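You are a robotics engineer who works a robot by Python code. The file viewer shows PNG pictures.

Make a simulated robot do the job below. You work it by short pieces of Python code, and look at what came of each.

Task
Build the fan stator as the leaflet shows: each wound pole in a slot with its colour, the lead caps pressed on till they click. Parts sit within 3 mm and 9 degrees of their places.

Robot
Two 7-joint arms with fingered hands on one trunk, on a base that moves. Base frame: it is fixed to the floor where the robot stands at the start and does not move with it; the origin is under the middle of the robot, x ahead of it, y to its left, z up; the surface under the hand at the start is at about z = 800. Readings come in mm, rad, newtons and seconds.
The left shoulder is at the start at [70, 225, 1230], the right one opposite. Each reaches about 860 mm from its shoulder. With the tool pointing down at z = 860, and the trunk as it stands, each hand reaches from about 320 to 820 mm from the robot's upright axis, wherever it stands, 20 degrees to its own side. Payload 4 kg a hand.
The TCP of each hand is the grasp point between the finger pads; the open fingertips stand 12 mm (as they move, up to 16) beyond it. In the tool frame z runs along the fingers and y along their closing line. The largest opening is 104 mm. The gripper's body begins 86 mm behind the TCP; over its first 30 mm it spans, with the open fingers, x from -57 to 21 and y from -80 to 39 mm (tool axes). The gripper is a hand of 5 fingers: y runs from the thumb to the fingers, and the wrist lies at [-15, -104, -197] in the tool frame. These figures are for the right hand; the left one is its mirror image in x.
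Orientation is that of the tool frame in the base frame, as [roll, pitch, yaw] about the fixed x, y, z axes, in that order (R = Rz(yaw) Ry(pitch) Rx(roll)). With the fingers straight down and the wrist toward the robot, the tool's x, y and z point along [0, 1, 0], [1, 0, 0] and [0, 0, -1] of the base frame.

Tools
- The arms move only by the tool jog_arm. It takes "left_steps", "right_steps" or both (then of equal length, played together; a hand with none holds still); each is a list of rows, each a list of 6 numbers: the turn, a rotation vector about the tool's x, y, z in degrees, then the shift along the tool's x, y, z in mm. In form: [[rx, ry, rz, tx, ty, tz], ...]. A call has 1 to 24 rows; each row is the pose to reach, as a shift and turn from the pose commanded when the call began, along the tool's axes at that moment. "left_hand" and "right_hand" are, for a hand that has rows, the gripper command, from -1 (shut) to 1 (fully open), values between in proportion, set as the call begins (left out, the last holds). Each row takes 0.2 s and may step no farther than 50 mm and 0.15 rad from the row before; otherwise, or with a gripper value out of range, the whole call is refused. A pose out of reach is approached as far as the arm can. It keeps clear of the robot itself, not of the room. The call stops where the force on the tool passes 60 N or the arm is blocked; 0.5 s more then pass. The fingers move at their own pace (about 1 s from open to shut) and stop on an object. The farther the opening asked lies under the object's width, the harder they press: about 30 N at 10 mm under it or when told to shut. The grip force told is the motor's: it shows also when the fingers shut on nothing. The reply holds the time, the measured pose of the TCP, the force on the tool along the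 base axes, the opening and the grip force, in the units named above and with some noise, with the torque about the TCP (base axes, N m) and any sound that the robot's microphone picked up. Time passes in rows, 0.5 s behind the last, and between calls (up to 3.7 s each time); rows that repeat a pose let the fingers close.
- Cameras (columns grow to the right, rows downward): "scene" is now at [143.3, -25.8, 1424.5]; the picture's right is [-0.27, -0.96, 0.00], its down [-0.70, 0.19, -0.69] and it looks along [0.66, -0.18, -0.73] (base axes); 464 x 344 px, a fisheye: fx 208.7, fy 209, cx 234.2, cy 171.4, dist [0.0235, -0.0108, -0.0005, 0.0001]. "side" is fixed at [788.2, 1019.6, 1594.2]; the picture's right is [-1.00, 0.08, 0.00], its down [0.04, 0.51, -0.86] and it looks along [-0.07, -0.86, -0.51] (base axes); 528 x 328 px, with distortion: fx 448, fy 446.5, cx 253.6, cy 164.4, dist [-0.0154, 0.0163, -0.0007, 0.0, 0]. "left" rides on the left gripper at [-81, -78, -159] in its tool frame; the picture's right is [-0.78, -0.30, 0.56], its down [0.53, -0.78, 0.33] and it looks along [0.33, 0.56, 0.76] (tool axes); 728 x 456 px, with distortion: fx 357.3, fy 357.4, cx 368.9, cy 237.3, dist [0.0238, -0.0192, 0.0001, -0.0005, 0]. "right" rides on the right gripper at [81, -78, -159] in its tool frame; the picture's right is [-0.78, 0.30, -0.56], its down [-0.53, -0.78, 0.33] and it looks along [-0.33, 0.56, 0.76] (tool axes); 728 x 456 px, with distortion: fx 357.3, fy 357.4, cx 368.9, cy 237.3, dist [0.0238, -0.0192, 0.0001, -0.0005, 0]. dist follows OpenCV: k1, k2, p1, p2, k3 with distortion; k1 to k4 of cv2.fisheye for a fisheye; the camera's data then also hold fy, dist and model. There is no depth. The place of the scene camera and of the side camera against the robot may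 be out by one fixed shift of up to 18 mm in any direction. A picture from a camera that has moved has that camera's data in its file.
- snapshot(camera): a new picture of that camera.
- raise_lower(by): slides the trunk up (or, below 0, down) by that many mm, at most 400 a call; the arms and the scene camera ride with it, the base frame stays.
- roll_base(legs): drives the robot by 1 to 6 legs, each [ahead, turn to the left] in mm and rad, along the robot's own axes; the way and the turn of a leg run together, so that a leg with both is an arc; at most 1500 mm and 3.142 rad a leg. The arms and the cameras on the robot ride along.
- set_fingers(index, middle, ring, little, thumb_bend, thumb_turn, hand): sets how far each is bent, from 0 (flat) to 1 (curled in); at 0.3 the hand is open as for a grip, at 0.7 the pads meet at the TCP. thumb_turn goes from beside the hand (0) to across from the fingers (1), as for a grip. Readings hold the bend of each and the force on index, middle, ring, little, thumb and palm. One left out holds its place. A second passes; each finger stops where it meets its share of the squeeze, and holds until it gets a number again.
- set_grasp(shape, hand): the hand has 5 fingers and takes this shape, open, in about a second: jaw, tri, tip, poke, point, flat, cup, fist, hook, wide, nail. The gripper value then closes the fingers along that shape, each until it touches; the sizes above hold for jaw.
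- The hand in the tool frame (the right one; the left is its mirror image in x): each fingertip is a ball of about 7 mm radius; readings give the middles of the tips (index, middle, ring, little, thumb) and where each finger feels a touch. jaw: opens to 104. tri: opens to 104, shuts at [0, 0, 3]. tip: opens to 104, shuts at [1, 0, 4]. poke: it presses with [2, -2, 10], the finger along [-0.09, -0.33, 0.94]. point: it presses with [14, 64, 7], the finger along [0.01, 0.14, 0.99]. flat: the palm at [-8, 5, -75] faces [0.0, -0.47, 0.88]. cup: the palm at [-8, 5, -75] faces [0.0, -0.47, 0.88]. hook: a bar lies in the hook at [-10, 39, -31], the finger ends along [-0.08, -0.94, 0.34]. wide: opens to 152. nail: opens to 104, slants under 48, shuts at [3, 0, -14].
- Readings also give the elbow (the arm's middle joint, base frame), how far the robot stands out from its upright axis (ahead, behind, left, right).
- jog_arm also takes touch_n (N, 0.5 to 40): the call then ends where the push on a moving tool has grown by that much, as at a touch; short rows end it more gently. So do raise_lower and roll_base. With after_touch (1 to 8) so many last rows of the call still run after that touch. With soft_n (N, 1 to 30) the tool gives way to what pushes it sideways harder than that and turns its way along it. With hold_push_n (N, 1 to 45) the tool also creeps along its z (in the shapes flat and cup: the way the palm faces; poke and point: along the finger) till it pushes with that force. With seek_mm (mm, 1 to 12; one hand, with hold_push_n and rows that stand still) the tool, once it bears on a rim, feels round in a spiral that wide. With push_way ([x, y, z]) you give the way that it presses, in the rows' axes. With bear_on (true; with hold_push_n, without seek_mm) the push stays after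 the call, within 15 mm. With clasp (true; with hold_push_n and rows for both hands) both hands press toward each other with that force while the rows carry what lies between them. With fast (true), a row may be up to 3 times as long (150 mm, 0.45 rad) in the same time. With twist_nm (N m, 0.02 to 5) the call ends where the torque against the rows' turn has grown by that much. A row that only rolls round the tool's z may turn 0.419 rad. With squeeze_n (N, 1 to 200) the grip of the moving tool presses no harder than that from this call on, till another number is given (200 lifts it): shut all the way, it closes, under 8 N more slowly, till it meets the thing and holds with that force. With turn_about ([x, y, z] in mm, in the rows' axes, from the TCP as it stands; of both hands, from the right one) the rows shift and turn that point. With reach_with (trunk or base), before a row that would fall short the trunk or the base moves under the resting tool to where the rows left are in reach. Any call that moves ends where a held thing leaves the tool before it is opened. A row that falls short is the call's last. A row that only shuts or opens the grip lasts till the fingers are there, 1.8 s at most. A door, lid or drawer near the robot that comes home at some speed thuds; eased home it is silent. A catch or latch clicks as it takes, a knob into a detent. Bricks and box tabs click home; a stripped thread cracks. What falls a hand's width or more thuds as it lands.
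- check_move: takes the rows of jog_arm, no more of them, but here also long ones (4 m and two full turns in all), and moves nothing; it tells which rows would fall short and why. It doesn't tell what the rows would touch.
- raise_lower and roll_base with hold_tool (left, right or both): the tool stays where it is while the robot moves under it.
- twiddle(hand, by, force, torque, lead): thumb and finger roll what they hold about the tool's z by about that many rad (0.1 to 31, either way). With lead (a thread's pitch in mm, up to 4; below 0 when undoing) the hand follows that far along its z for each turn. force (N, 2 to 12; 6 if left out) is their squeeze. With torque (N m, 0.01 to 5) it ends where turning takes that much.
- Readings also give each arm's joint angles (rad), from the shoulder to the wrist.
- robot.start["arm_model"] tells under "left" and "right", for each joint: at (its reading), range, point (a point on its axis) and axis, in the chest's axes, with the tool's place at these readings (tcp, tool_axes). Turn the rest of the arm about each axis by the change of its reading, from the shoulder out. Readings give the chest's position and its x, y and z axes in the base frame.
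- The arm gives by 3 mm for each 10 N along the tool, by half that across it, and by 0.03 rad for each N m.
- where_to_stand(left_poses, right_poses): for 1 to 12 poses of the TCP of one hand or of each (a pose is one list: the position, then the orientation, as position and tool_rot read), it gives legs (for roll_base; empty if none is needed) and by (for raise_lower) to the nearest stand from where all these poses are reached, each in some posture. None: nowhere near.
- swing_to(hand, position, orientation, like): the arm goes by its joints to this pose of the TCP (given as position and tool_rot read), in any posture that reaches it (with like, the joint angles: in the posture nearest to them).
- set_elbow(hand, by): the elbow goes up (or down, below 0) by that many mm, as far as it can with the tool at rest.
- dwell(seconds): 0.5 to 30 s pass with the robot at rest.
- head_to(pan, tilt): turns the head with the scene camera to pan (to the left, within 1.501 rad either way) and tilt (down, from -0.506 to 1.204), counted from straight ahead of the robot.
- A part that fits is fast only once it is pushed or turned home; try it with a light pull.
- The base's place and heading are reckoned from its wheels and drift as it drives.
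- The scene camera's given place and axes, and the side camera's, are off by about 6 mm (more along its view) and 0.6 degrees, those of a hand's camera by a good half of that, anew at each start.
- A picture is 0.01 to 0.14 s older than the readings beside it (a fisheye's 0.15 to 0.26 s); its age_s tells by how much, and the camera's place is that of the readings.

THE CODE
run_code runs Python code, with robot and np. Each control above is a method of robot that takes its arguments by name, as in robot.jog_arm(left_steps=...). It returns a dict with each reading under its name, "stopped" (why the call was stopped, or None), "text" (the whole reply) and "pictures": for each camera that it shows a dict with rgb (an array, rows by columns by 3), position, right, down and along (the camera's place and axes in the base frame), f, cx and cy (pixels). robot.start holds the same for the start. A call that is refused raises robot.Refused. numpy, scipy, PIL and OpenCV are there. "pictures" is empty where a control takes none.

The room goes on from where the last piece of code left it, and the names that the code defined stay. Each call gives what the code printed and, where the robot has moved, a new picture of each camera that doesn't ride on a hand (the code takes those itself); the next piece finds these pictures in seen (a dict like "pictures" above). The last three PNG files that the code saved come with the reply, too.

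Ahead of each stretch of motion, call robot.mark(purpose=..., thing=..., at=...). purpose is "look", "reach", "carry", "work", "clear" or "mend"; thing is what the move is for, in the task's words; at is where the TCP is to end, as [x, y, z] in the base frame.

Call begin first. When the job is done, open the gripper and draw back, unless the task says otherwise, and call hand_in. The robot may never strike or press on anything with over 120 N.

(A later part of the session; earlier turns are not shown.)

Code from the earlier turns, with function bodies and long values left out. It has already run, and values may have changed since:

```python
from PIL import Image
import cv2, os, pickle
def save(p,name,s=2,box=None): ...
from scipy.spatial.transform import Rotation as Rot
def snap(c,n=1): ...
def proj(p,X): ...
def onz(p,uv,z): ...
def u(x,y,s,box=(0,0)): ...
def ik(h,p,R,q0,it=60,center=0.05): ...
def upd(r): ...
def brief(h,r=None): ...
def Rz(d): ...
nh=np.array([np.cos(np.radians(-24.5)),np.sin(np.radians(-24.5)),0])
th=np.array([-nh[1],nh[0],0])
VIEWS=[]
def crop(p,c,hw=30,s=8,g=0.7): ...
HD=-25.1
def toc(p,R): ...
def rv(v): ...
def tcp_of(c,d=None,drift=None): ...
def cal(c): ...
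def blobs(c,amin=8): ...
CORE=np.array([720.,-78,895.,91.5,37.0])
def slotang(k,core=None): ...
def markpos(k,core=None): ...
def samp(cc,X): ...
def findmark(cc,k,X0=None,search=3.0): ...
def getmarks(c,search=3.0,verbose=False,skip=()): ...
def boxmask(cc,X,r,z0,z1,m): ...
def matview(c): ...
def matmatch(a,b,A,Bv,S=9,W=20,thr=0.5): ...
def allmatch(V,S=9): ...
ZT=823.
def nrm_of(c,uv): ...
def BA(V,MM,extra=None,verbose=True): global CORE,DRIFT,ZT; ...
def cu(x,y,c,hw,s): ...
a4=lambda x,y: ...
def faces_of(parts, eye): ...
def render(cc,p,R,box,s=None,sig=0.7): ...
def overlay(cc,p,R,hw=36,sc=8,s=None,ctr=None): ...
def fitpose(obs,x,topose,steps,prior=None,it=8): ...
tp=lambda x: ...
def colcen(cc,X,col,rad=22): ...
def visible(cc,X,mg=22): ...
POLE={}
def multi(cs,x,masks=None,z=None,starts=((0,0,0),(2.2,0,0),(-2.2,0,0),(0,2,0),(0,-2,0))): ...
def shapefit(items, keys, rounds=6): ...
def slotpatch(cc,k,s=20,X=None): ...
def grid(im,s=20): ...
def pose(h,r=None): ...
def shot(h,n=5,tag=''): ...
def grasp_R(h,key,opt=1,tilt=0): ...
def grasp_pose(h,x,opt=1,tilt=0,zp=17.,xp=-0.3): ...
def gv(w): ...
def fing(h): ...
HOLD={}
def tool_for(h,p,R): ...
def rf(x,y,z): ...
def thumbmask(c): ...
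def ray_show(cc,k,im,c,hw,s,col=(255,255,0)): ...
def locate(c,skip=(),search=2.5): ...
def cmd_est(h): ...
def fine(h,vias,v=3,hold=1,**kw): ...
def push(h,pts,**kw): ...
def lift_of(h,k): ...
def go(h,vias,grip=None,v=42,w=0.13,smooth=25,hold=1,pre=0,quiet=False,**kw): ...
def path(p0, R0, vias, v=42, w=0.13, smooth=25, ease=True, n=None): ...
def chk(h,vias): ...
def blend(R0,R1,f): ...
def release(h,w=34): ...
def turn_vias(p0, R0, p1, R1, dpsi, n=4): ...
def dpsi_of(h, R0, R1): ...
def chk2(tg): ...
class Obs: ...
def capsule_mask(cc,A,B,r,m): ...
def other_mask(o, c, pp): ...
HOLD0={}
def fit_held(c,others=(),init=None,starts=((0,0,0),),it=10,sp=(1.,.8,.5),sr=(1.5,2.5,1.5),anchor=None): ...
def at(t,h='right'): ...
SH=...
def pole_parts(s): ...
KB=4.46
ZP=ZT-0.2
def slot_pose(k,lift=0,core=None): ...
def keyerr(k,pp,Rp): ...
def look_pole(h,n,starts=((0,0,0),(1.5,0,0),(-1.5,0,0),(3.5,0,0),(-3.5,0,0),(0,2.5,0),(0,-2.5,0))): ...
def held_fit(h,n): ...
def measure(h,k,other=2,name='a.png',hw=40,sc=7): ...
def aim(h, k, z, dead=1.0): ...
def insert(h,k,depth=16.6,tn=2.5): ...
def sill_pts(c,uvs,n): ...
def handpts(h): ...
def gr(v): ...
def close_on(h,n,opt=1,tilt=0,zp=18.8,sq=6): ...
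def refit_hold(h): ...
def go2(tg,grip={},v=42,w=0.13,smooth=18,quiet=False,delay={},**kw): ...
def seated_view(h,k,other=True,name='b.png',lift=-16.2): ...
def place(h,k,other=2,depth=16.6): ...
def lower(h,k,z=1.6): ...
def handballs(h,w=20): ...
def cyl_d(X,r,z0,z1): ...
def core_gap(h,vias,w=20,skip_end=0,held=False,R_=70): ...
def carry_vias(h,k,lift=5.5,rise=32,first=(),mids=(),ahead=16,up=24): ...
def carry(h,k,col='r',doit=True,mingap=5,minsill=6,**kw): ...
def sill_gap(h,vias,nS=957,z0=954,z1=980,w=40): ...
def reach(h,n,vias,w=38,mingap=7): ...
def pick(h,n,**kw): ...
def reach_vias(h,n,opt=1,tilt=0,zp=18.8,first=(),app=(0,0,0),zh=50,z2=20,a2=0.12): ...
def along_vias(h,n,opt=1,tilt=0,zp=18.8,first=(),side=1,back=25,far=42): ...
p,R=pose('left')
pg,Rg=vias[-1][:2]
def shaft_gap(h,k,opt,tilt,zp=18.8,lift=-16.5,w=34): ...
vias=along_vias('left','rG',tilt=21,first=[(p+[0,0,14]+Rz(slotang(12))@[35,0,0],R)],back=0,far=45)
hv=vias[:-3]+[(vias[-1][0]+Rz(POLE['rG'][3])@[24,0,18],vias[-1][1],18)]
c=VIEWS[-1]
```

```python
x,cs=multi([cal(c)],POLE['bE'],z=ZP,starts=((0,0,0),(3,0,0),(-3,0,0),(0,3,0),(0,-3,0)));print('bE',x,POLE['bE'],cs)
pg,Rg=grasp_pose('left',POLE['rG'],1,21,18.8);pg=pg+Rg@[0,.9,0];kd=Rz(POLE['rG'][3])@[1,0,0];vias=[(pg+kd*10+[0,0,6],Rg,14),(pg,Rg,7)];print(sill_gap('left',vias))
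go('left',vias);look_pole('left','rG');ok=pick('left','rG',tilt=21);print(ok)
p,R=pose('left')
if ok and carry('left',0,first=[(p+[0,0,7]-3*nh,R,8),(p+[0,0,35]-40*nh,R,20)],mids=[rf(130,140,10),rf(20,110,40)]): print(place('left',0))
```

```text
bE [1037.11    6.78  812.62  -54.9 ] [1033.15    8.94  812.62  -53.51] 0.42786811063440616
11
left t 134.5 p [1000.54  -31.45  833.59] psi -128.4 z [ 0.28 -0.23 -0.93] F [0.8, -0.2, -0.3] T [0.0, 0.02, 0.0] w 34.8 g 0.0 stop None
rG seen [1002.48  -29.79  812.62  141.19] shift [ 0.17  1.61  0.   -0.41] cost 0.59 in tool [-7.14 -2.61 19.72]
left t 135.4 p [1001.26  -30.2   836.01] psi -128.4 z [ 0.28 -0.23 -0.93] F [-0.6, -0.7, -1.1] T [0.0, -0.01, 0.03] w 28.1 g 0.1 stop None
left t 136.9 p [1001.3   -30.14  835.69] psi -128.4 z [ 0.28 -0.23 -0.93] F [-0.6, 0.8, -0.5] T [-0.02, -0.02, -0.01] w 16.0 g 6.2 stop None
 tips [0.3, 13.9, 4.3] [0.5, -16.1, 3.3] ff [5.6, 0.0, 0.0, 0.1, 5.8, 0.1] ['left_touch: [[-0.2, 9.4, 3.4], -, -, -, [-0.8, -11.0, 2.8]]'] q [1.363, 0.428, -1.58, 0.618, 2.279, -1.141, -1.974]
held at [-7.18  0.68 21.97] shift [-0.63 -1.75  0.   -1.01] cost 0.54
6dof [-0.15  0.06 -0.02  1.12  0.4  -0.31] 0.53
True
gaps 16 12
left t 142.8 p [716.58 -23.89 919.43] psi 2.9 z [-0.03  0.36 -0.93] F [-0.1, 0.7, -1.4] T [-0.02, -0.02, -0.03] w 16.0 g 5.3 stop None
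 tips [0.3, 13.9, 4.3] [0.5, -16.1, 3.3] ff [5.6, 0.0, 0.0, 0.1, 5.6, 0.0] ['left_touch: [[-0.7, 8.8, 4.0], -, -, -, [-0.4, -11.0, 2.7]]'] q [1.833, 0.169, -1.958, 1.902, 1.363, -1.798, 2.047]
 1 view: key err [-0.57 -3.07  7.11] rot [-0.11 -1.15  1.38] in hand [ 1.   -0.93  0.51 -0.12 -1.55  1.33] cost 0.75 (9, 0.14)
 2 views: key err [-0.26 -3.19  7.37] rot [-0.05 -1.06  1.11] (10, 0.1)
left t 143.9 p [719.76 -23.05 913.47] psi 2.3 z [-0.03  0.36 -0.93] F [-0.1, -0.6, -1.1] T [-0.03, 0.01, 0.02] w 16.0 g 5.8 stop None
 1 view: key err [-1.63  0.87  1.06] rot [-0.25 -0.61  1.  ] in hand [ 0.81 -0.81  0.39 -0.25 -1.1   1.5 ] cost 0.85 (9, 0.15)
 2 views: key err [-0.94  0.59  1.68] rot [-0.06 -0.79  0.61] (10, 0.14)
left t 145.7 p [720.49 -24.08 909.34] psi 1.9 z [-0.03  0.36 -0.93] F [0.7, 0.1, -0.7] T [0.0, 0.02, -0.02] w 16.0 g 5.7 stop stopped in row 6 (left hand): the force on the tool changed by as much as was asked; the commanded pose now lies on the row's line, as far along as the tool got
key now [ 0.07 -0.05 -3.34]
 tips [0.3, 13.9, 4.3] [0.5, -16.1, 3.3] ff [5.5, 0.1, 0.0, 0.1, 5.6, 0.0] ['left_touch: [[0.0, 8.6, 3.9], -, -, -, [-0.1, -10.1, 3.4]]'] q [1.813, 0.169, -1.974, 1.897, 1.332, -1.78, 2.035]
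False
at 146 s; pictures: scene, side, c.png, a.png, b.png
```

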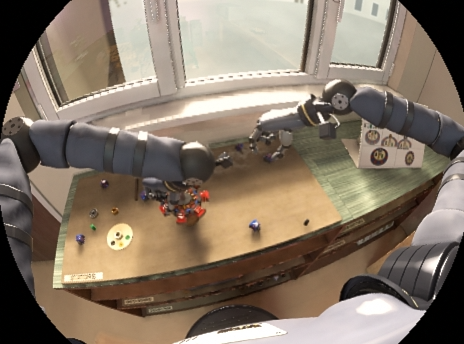

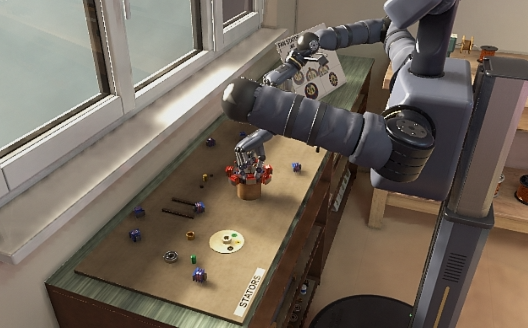

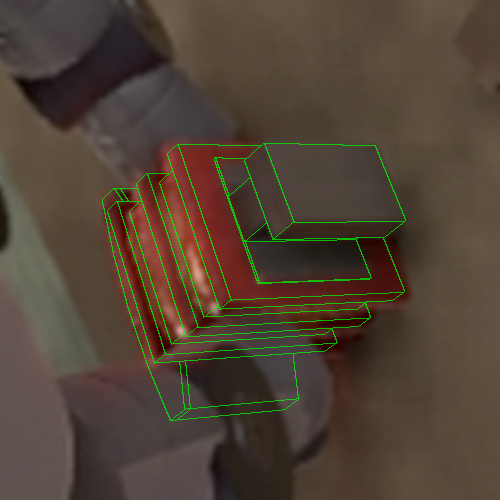

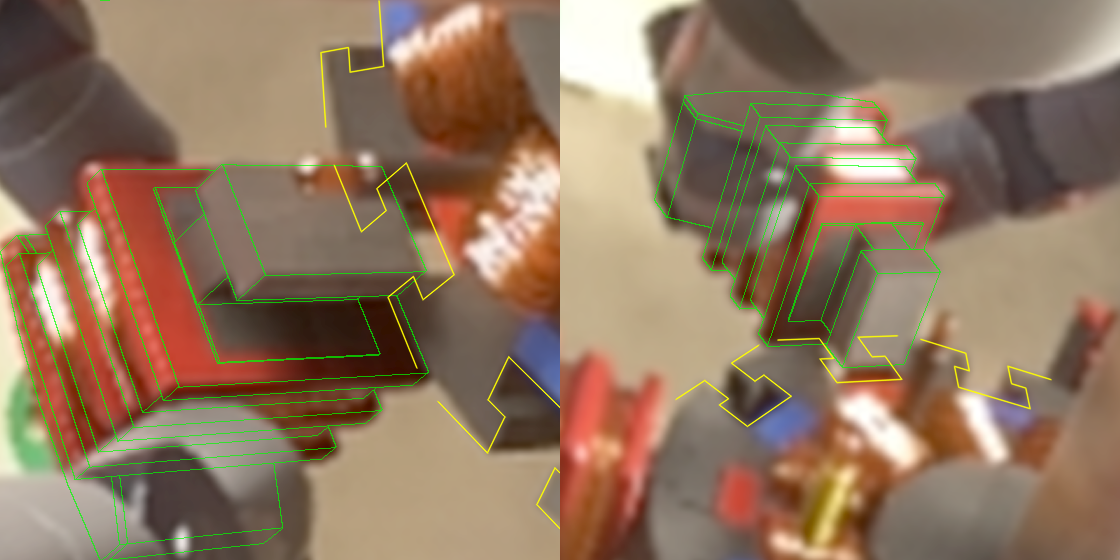

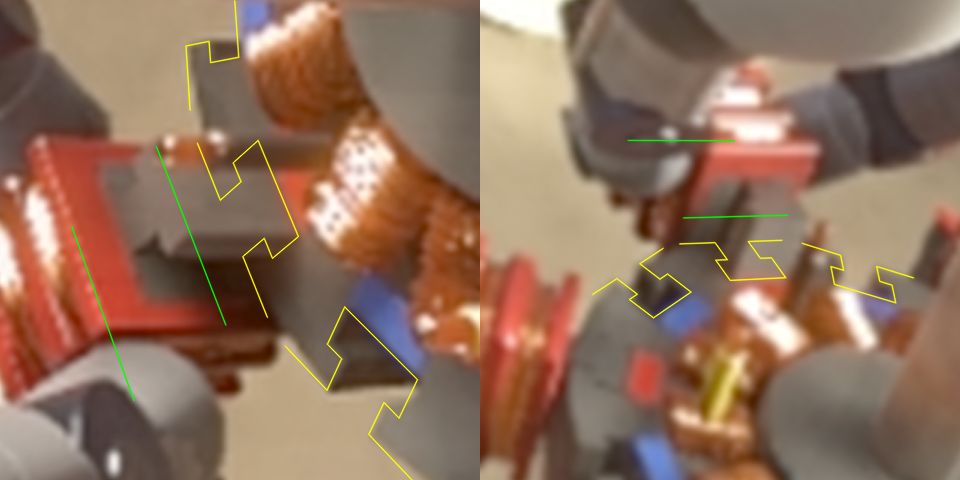

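```python
def down(h,d,tn=3,step=2.2):
    p,R=pose(h);n=int(np.ceil(d/step));r=push(h,[(p-[0,0,d*(i+1)/n],R) for i in range(n)],touch_n=tn);return r
down('left',13.2);print(lift_of('left',0));seated_view('left',0)
```

```text
left t 147.2 p [720.31 -24.87 897.2 ] psi 1.9 z [-0.03  0.36 -0.93] F [-1.3, 1.9, 1.5] T [-0.02, -0.01, 0.04] w 15.1 g 5.9 stop None
[  0.85  -0.23 -15.49]
at 147 s; pictures: scene, side, b.png
```

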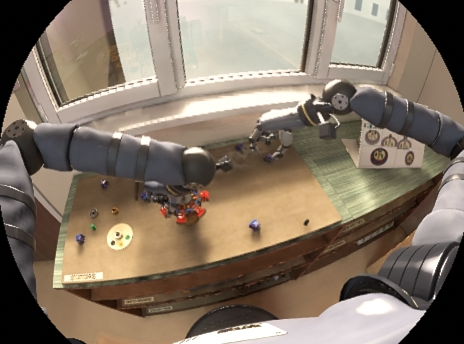

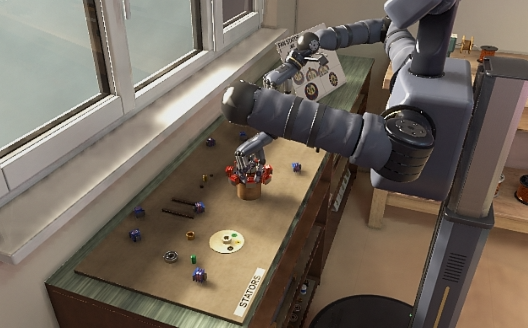

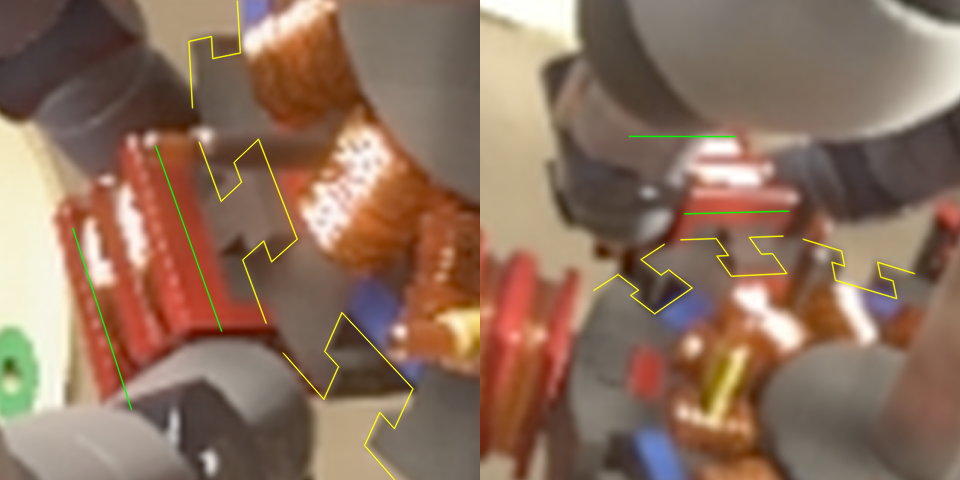

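```python
down('left',2.6,3,1.3);release('left')
sd=snap('side',8);print(onz(sd,u(598,825,3),ZT+13),'ref bF',onz(sd,u(405,704,3),ZT+13),POLE['bF'],'bD',onz(sd,u(598,622,3),ZT+13),POLE['bD'])
off=POLE['bF'][:2]-onz(sd,u(405,704,3),ZT+13)[:2];POLE['bG']=np.r_[onz(sd,u(598,825,3),ZT+13)[:2]+off,ZP,165.];print(POLE['bG'])
p,R=pose('left');vias=reach_vias('left','bG',zp=21.5,first=[(p+[0,0,12]+Rz(slotang(0))@[35,0,0],R)],zh=42)[:-2]
t=chk('left',vias);print(t)
if t.startswith('every'):
    robot.mark(purpose='reach',thing='blue pole',at=POLE['bG'][:3].round().tolist());go('left',vias,grip=gv(38))
    c=shot('left');cc=cal(c);X=onz(cc,colcen(cc,POLE['bG'][:3]+[0,0,15],'b',30),ZT+21);POLE['bG'][:2]=X[:2]+(Rz(165)@[1.5,0,0])[:2]
    x,cs=multi([cc],POLE['bG'],masks=[thumbmask(c)],z=ZP,starts=[(a,0,b) for a in(-5,-2.5,0,2.5,5) for b in (-12,0,12)]);print(x,cs);POLE['bG']=x
    Image.fromarray(overlay(cc,*tp(x),45,5)).save('a.png');save(c,'c.png',1.5)
    o=shot('right');locate(o);Image.fromarray(crop(cal(o),proj(cal(o),CORE[:3]).round(),85,5)).save('b.png')
```

```text
left t 147.8 p [720.32 -25.52 895.17] psi 1.9 z [-0.03  0.36 -0.93] F [-0.6, 1.6, 1.4] T [-0.03, 0.03, 0.02] w 14.3 g 5.8 stop None
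left t 150.4 p [719.46 -25.08 920.53] psi 1.8 z [-0.03  0.36 -0.93] F [-0.4, 0.2, -0.7] T [0.01, 0.04, 0.0] w 35.7 g 0.1 stop None
[858.27 239.39 825.82] ref bF [1032.3    78.31  825.82] [1021.61  120.23  812.62  129.91] bD [865.8  -31.45 825.82] [867.96   0.98 812.62  18.26]
[847.58 281.32 812.62 165.  ]
every row is in reach
left t 154.4 p [849.81 280.45 877.3 ] psi -104.7 z [-0.   -0.01 -1.  ] F [0.6, -0.3, 0.0] T [0.01, -0.03, 0.0] w 39.0 g 0.1 stop None
[858.49 264.74 812.62 156.36] 0.49467771998936894
at 154 s; pictures: scene, side, a.png, c.png, b.png
```

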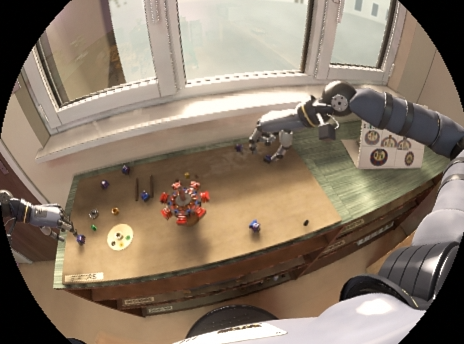

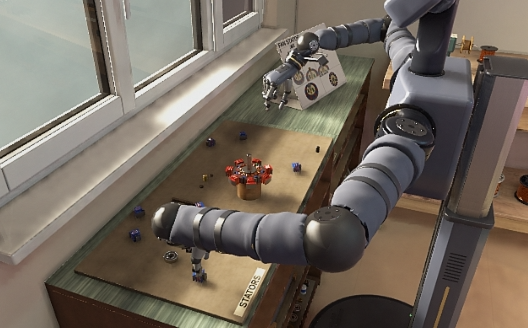

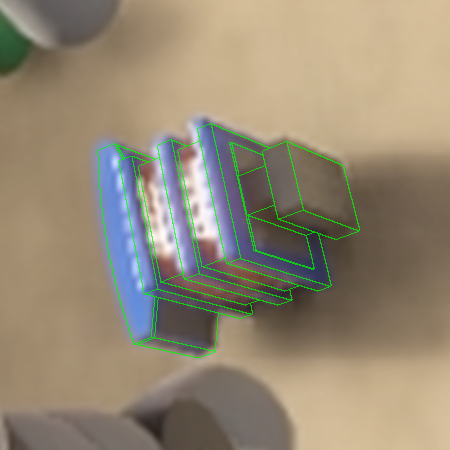

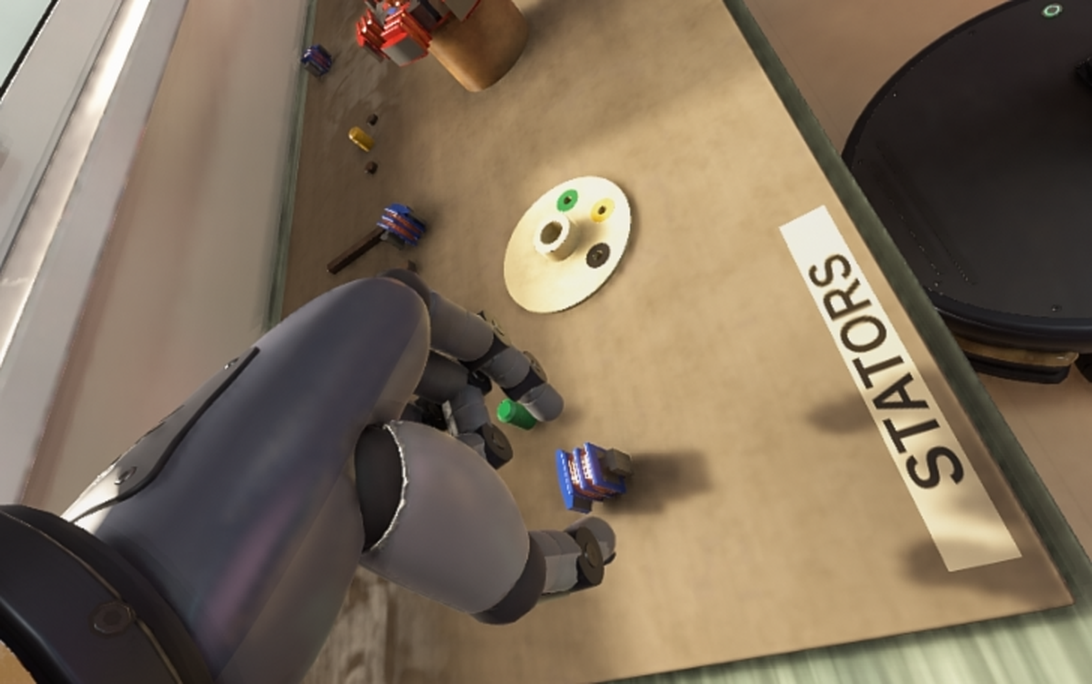

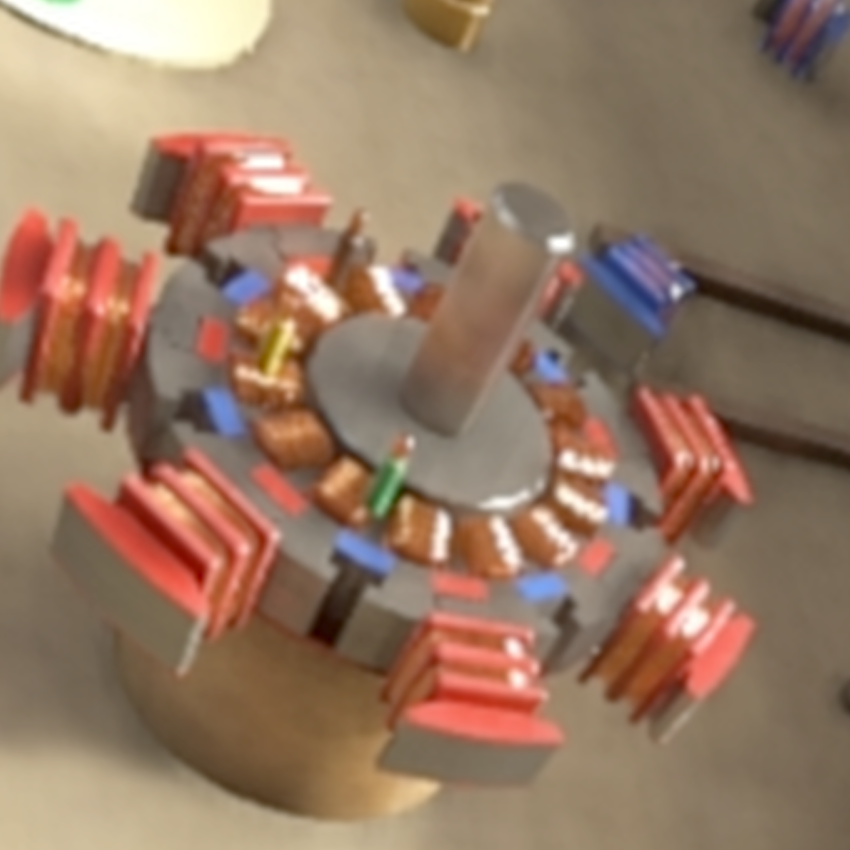

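```python
print('green cap',onz(cc,u(506,410,1.5),ZT+20))
ZB=21.5
pg,Rg=grasp_pose('left',POLE['bG'],zp=ZB);pg=pg+Rg@[0,.9,0]
go('left',[(pg+[0,0,20],Rg,20),(pg,Rg,10)],smooth=15,grip=gv(34));look_pole('left','bG');ok=pick('left','bG',zp=ZB);print(ok)
p,R=pose('left')
if ok and carry('left',11,col='b',lift=10.5,up=20,mids=[p+Rz(HD)@[20,-80,85]]): measure('left',11)
```

```text
green cap [875.03 207.77 832.82]
left t 156.0 p [857.62 264.9  837.7 ] psi -113.6 z [-0.    0.01 -1.  ] F [-0.8, 0.5, 0.6] T [-0.02, 0.02, 0.0] w 36.0 g 0.0 stop None
bG seen [857.3  264.31 812.62 157.12] shift [-1.19 -0.43  0.    0.75] cost 0.47 in tool [ 0.05  0.8  25.08]
left t 157.9 p [857.51 264.9  837.48] psi -113.6 z [-0.    0.01 -1.  ] F [-0.1, 0.0, -0.3] T [-0.05, 0.0, 0.0] w 15.9 g 5.3 stop None
 tips [-0.7, 16.4, 4.6] [0.3, -13.7, 2.9] ff [5.4, 0.0, 0.0, 0.0, 5.4, 0.1] ['left_touch: [[0.2, 11.1, 3.7], -, -, -, [0.5, -8.4, 4.0]]'] q [1.672, 1.29, -2.07, 1.511, 2.33, -1.121, -1.639]
held at [ 0.28  2.01 24.85] shift [-0.4  -1.21  0.    0.74] cost 0.45
6dof [ 0.01 -0.07  0.11 -0.32 -0.77 -0.04] 0.44
True
gaps 19 168
left t 161.6 p [775.45 -64.4  926.52] psi -78.1 z [ 0.01  0.   -1.  ] F [-0.3, -0.2, -0.5] T [-0.01, 0.01, -0.02] w 14.4 g 6.1 stop None
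 tips [-0.7, 16.4, 4.6] [0.3, -13.7, 2.9] ff [5.5, 0.0, 0.0, 0.0, 5.5, 0.0] ['left_touch: [[0.3, 11.3, 3.9], -, -, -, [0.0, -7.9, 3.2]]'] q [1.96, 0.634, -2.143, 1.922, 1.482, -0.546, 0.429]
 1 view: key err [ 0.25 -1.35 12.33] rot [-0.56 -1.61 -1.67] in hand [-0.22 -0.09  0.48 -0.5  -1.56 -1.13] cost 0.52 (11, 0.17)
 2 views: key err [ 0.18 -1.29 12.27] rot [-0.46 -1.67 -1.91] (10, 0.14)
at 162 s; pictures: scene, side, b.png, c.png, a.png
```

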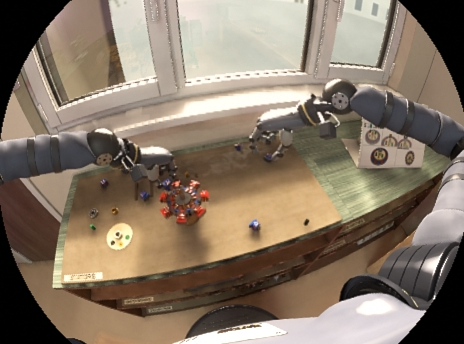

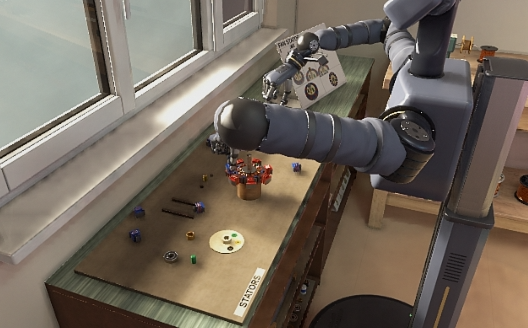

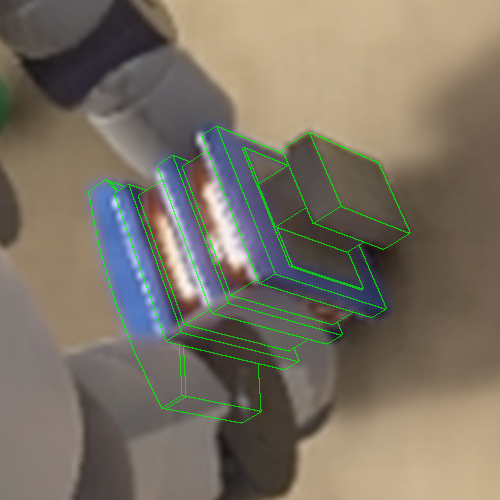

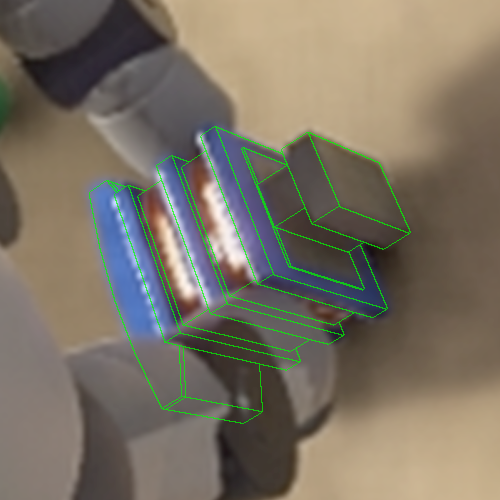

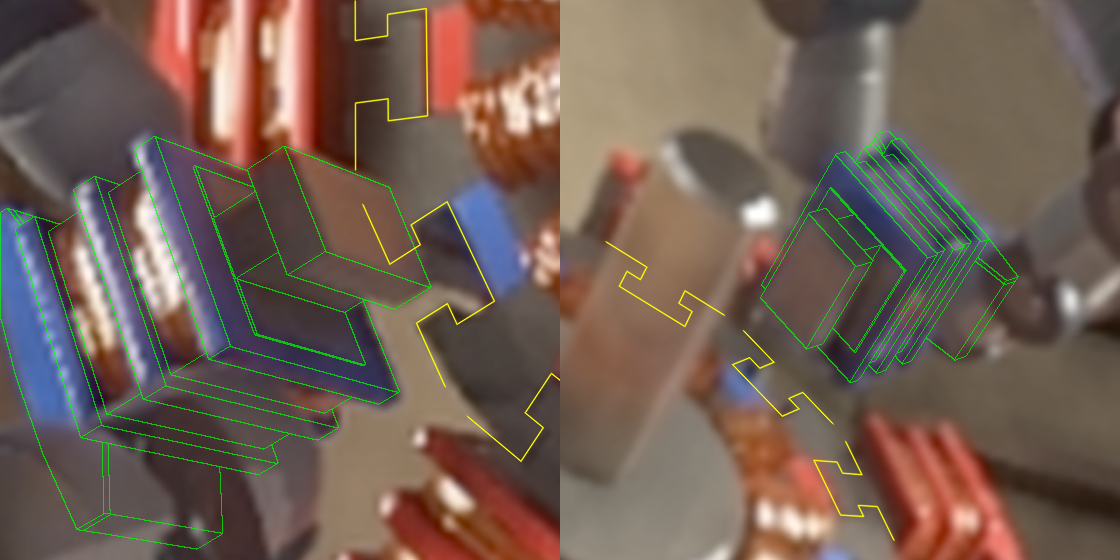

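```python
SEATED={0,2,4,6,8,10,12}
def seated_mask(cc,k,pp):
    m=np.zeros((456,728),np.uint8)
    for j in SEATED:
        ps,Rs=slot_pose(j,-16.2)
        if j!=k and np.linalg.norm((ps-cc['position'])[:2])<np.linalg.norm((pp-cc['position'])[:2])+2:
            for poly,z0,z1,cl in pole_parts(SH):
                X=np.vstack([np.c_[poly,np.full(len(poly),z)] for z in(z0,z1)])@Rs.T+ps;cv2.fillConvexPoly(m,cv2.convexHull(np.round(proj(cc,X)).astype(np.int32)),1)
    return cv2.dilate(m,np.ones((3,3),np.uint8))>0
def core_mask(cc,pp):
    # the part of the pole that lies below the core's top, seen through the core
    m=np.zeros((456,728),np.uint8);t=np.linspace(0,2*np.pi,40)
    if (cc['position']-pp)[:2]@(CORE[:2]-pp[:2])>0 and pp[2]<CORE[2]-1:
        d=np.arctan2(*(pp-CORE[:3])[1::-1]);ring=CORE[:3]+np.c_[np.cos(t),np.sin(t),0*t]*(46.5 if pp[2]+KB<CORE[2]-1.5 else 0.1)
        cv2.fillConvexPoly(m,cv2.convexHull(np.round(proj(cc,ring)).astype(np.int32)),1)
    return m>0
def fit_held(c,others=(),init=None,starts=((0,0,0),),it=10,sp=(1.,.8,.5),sr=(1.5,2.5,1.5),anchor=None):
    h=c['h'];p,R=tcp_of(c);t0,Q0=anchor or HOLD0.get(h,HOLD[h]);t1,Q1=init or HOLD[h]
    piv=np.array([0,0,20.])
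    def tq(x):
        Q=Q0@rv(x[3:]);t=t0+Q0@(x[:3]+piv)-Q@piv;return p+R@t,R@Q
    x1=np.r_[Q0.T@(t1+Q1@piv-t0)-piv,np.degrees(Rot.from_matrix(Q0.T@Q1).as_rotvec())];pp=tq(x1)[0];near=np.linalg.norm((pp-CORE[:3])[:2])<75
    ex=lambda v:(seated_mask(cal(v),-1,pp)|core_mask(cal(v),pp)) if near else False
    ob=[Obs(cal(c),*tq(x1),mask=thumbmask(c)|ex(c))]+[Obs(cal(o),*tq(x1),mask=other_mask(o,c,p)|ex(o)) for o in others];best=None
    for s in starts:
        x=fitpose(ob,x1+np.r_[s,0,0,0],tq,[.2,.2,.2,1,1,1],prior=lambda x:x/np.r_[sp,sr]*2,it=it);cs=np.mean([o.cost for o in ob])
        if best is None or cs<best[0]:best=(cs,x)
    return tq(best[1]),best[1],best[0]
def lower(h,k,z=1.6):
    z0=lift_of(h,k)[2];zs=[max(z0-1,z),(z0-1+z)/2,z,z,z] if z0>z+2.2 else [z,z,z];out=Rz(slotang(k))@[.25,0,0]
    if z0>8.5: zs=[z0-1,z0-3.5,(z0+z)/2-2,z+.5,z,z]
    return push(h,[(aim(h,k,a)[0]+out,aim(h,k,a)[1]) for a in zs])
def align(h,k,other=2,e=None,er=None):
    if e is None: e,er=measure(h,k,other)
    for i in range(3):
        if np.abs(e[:2]).max()>4.5 or np.abs(er).max()>6 or e[2]<-0.8: return False
        if np.abs(e[:2]).max()<0.85 and np.abs(er).max()<1.8 and e[2]<3.2: return True
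        lower(h,k);e,er=measure(h,k,other)
    return np.abs(e[:2]).max()<1.0
def start_in(h,k,depth=5.8,tn=2.5):
    z0=lift_of(h,k)[2];zs=[z0-.2]+[z for z in [1.2,0,-1,-2.1,-3.2,-4.2,-5.1] if -depth+.3<z<z0-.8]+[-depth]
    r=push(h,[aim(h,k,z) for z in zs],touch_n=tn);print('key now',lift_of(h,k));fing(h);return r
lower('left',11)
if align('left',11): start_in('left',11);measure('left',11,2,'b.png')
```

```text
left t 162.9 p [774.8  -64.06 915.49] psi -76.5 z [ 0.02  0.   -1.  ] F [0.4, -0.6, -0.7] T [-0.04, 0.0, -0.02] w 14.4 g 6.2 stop None
 1 view: key err [-0.23  0.08  1.58] rot [-0.33 -0.98 -0.65] in hand [-0.53  0.23  0.19 -0.44 -1.59 -1.63] cost 0.52 (10, 0.13)
 2 views: key err [-0.14  0.02  1.78] rot [-0.11 -0.88 -0.84] (10, 0.12)
left t 165.0 p [773.37 -65.82 912.07] psi -76.0 z [ 0.02  0.   -1.  ] F [0.9, -0.6, 0.7] T [0.04, 0.03, -0.01] w 14.4 g 5.6 stop stopped in row 8 (left hand): the force on the tool changed by as much as was asked; the commanded pose now lies on the row's line, as far along as the tool got
key now [ 0.47  1.57 -2.8 ]
 tips [-0.7, 16.4, 4.6] [0.3, -13.7, 2.9] ff [5.4, 0.0, 0.0, 0.0, 7.1, 0.0] ['left_touch: [[0.5, 10.4, 3.8], -, -, -, [0.2, -9.4, 4.8]]'] q [1.932, 0.62, -2.155, 1.93, 1.353, -0.545, 0.562]
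 1 view: key err [ 0.16  0.11 -2.14] rot [-0.36 -1.88 -0.55] in hand [-0.41  0.16  0.48 -0.47 -2.55 -2.02] cost 0.53 (10, 0.16)
 2 views: key err [-0.02  0.27 -2.41] rot [-0.45 -1.86 -0.54] (10, 0.11)
at 165 s; pictures: scene, side, a.png, b.png
```

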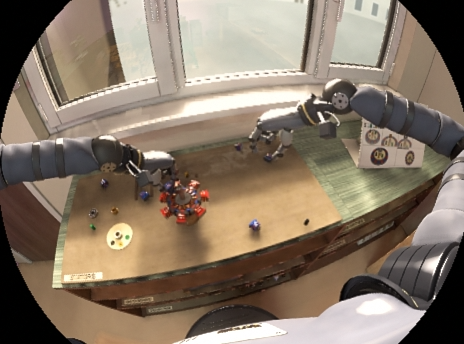

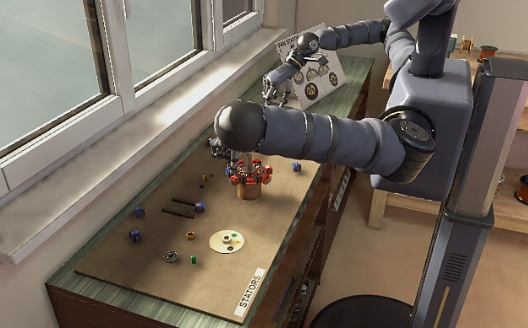

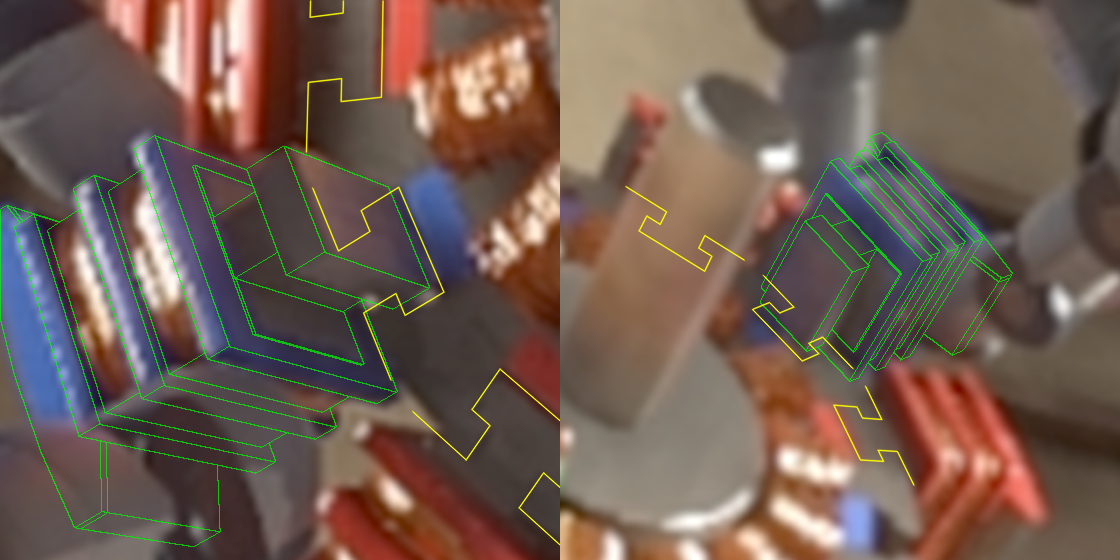

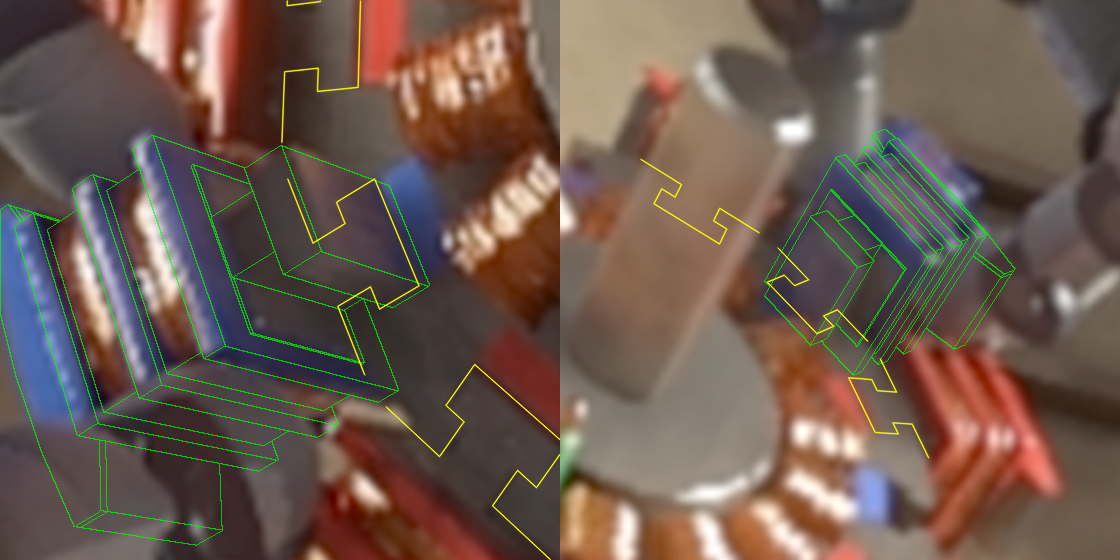

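```python
down('left',2.6,6,0.9);fing('left');e,er=measure('left',11,2,'a.png')
if e[2]<-2.8 and np.abs(er).max()<5:
    upd(robot.jog_arm(left_steps=[[0,0,0,0,0,0],[0,0,0,0,0,-1],[0,0,0,0,0,-2]],left_hand=gv(27)));brief('left');fing('left');seated_view('left',11)
```

```text
left t 165.8 p [773.42 -65.96 911.93] psi -76.0 z [ 0.02  0.   -1.  ] F [0.3, 0.3, 5.1] T [0.04, 0.02, -0.03] w 14.5 g 6.4 stop None
 tips [-0.7, 16.4, 4.6] [-0.2, -13.8, 3.2] ff [6.1, 0.0, 0.0, 0.1, 10.4, 0.1] ['left_touch: [[0.0, 11.6, 4.6], -, -, -, [-1.1, -11.7, 6.8]]'] q [1.93, 0.618, -2.154, 1.93, 1.349, -0.545, 0.564]
 1 view: key err [ 0.13  0.27 -2.3 ] rot [-0.02 -2.58 -1.05] in hand [-0.58  0.24  0.31 -0.17 -3.25 -2.54] cost 0.53 (10, 0.19)
 2 views: key err [ 0.11  0.23 -2.28] rot [ 0.01 -2.39 -1.05] (10, 0.15)
at 166 s; pictures: scene, side, a.png
```

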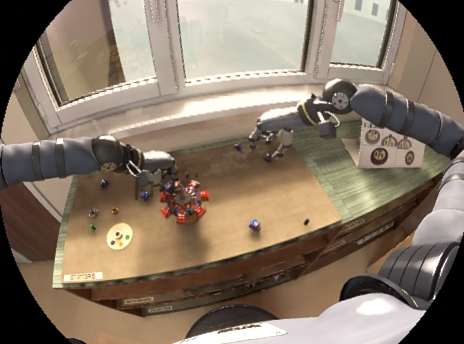

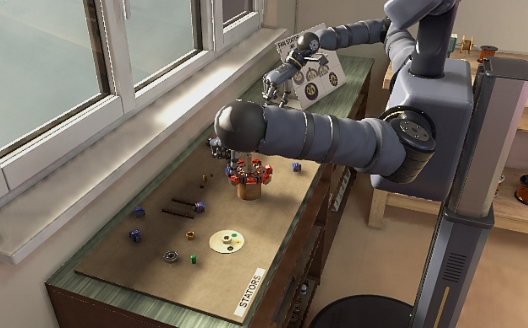

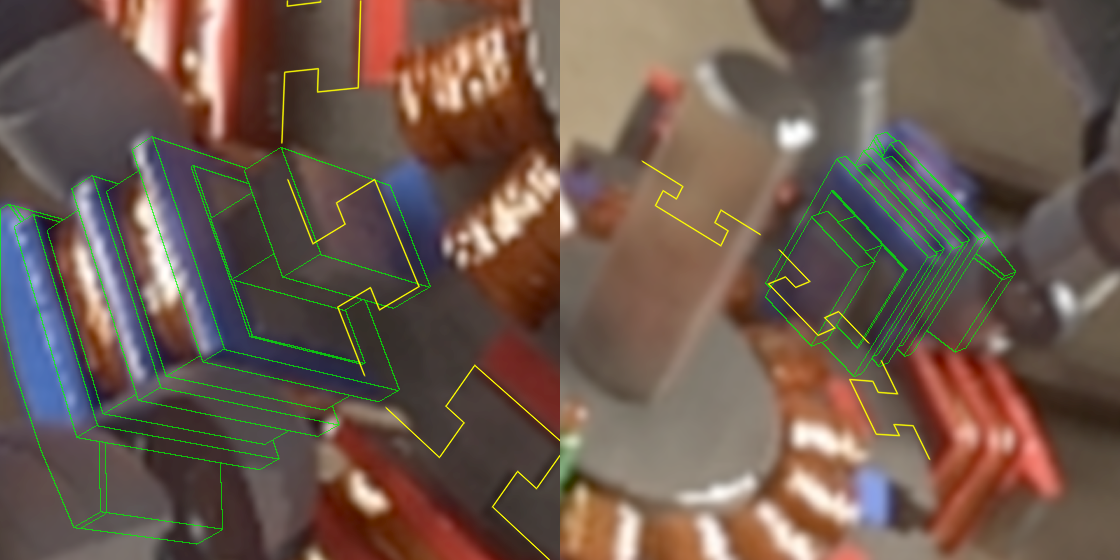

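```python
upd(robot.jog_arm(left_steps=[[0,0,0,0,0,-1.6],[0,0,0,0,0,-2],[0,0,0,0,0,-2.2]],left_hand=gv(28)));brief('left');fing('left');seated_view('left',11)
```

```text
left t 166.9 p [773.05 -64.53 911.04] psi -76.0 z [ 0.02  0.   -1.  ] F [0.9, 1.3, 3.3] T [-0.04, -0.04, 0.0] w 32.7 g 0.1 stop None
 tips [0.3, 24.0, 4.5] [-0.3, -24.5, 2.2] ff [1.5, 0.0, 0.1, 0.1, 0.7, 0.1] ['left_touch: [[-3.0, 26.0, 12.4], -, -, -, [-2.6, -27.9, 11.1]]'] q [1.93, 0.618, -2.154, 1.934, 1.342, -0.546, 0.572]
at 167 s; pictures: scene, side, b.png
```

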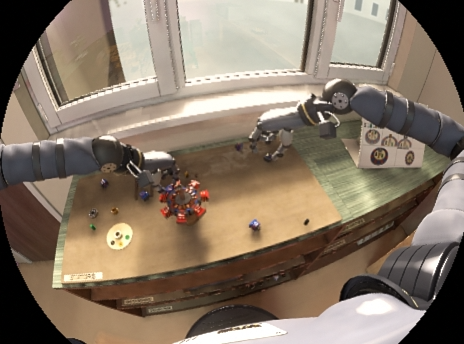

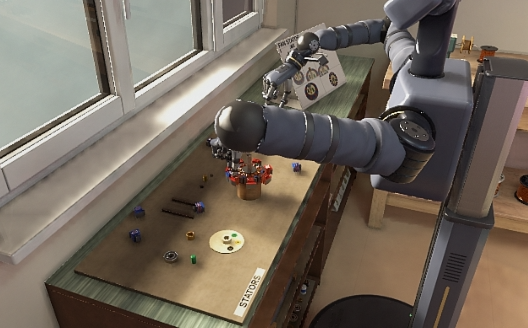

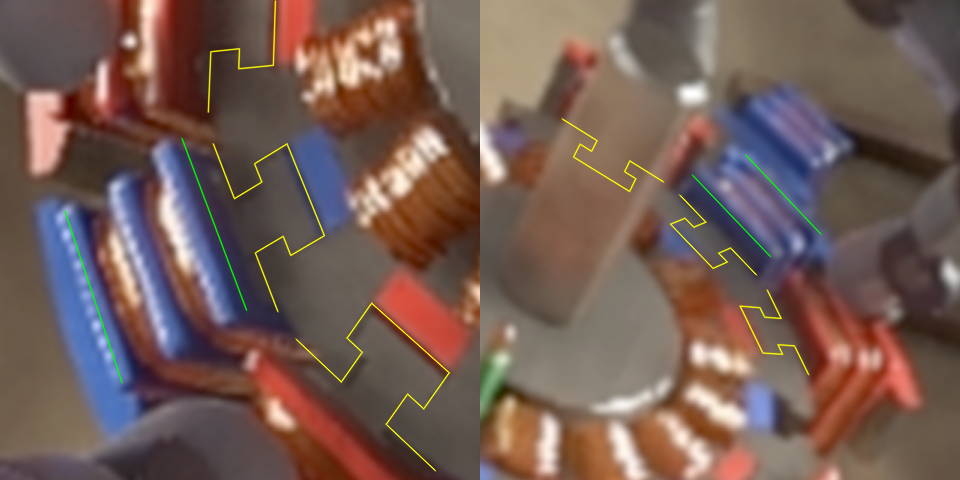

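```python
SEATED.add(11);ZB=22.0
p,R=pose('left');robot.mark(purpose='clear',thing='blue pole',at=(p+[0,0,25]).round().tolist());go('left',[(p+[0,0,20],R,13)],hold=0)
POLE['bE']=np.array([1037.1,6.8,ZP,-54.9]);p,R=pose('left')
fs=[(p+[0,0,8]+Rz(HD)@[30,50,0],Rz(15)@R)]
for tl in (-15,-20,-25,-30):
    vias=along_vias('left','bE',tilt=tl,zp=ZB,first=fs,side=-1,back=10,far=45);print(tl,chk('left',vias),sill_gap('left',vias),sill_gap('left',vias[:-3]),min(core_gap('left',vias,38)[2:]))
    pg,Rg=vias[-1][:2];Bs=handballs('left',36);X=pg+Bs[:,:3]@Rg.T;dn=np.maximum(957-X@nh,0);dz=np.maximum(np.maximum(954-X[:,2],X[:,2]-980),0);g=np.hypot(dn,dz)-Bs[:,3];print('  at grasp',g.min().round(),Bs[g.argmin()])
```

```text
left t 168.0 p [773.74 -64.76 930.02] psi -76.1 z [ 0.02  0.   -1.  ] F [0.5, -0.1, 0.4] T [-0.01, -0.02, 0.01] w 31.7 g 0.0 stop None
-15 every row is in reach 18 54 27
  at grasp 18.0 [ -81.  -78. -165.   28.]
-20 every row is in reach 29 59 27
  at grasp 29.0 [ -81.  -78. -165.   28.]
-25 every row is in reach 38 64 27
  at grasp 38.0 [ -4.  18. -80.  16.]
-30 every row is in reach 44 68 27
  at grasp 44.0 [ -4.  18. -80.  16.]
at 168 s; pictures: scene, side
```

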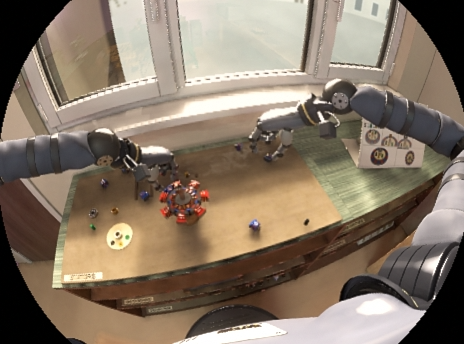

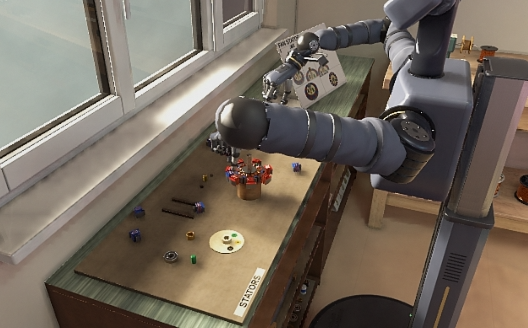

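```python
def start_in(h,k,depth=4.6,tn=2.5):
    z0=lift_of(h,k)[2];zs=[z0-.2]+[z for z in [1.2,0,-1,-2,-2.9,-3.8] if -depth+.3<z<z0-.8]+[-depth]
    r=push(h,[aim(h,k,z) for z in zs],touch_n=tn);print('key now',lift_of(h,k));fing(h);return r
def drop_in(h,k,other=2):
    if not align(h,k,other): return False
    start_in(h,k);e,er=measure(h,k,other,'b.png')
    return e[2]<-1.7 and np.abs(er).max()<4.5 and np.abs(e[:2]).max()<0.9
def let_slide(h,k,other=True):
    p,R=pose(h);robot.mark(purpose='clear',thing='blue pole',at=(p+[0,0,22]).round().tolist())
    push(h,[(p+[0,0,z],R) for z in (0.3,0.8,2,6,13,20)],grip=gv(30));seated_view(h,k,other,'c.png');SEATED.add(k)
vias=reach_vias('left','bE',tilt=-18,zp=ZB,first=fs,app=-28*nh,zh=42)
if reach('left','bE',vias,w=36):
    ok=pick('left','bE',tilt=-18,zp=ZB);print(ok);p,R=pose('left')
    if ok and carry('left',1,col='b',lift=10.5,up=20,first=[(p+[0,0,8]-3*nh,R,8),(p+[0,0,40]-35*nh,R,20)],mids=[rf(100,150,35),rf(-20,110,50)]):
        ok=drop_in('left',1);print(ok)
```

```text
gaps 27 22
left t 172.5 p [1035.3     7.81  837.85] psi 34.9 z [ 0.18 -0.25 -0.95] F [-0.3, 0.2, -0.3] T [-0.02, -0.05, 0.02] w 37.0 g 0.0 stop None
bE seen [1036.37   10.    812.62  -55.73] shift [-0.73  3.2   0.   -0.83] cost 0.40 in tool [ 8.83  2.04 23.67]
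left t 173.4 p [1033.46   11.28  838.33] psi 34.8 z [ 0.18 -0.25 -0.95] F [-0.6, 0.9, 0.0] T [-0.02, 0.02, -0.04] w 31.0 g 3.4 stop None
left t 174.9 p [1033.57   11.5   838.03] psi 34.9 z [ 0.18 -0.25 -0.95] F [-0.3, 0.1, -0.1] T [0.01, -0.01, 0.01] w 15.6 g 5.4 stop None
 tips [-0.5, 13.9, 4.2] [0.0, -15.6, 3.2] ff [6.2, 0.0, 0.0, 0.1, 6.2, 0.0] ['left_touch: [[-1.4, 9.6, 3.7], -, -, -, [-0.1, -10.3, 3.1]]'] q [1.611, 0.45, -2.086, 1.208, 1.004, -1.103, 2.213]
held at [ 5.98  0.49 24.77] shift [-1.27  0.28  0.   -3.39] cost 0.42
6dof [-0.04  0.   -0.08 -1.3  -1.09 -0.15] 0.41
False
at 175 s; pictures: scene, side, a.png, b.png, c.png
```

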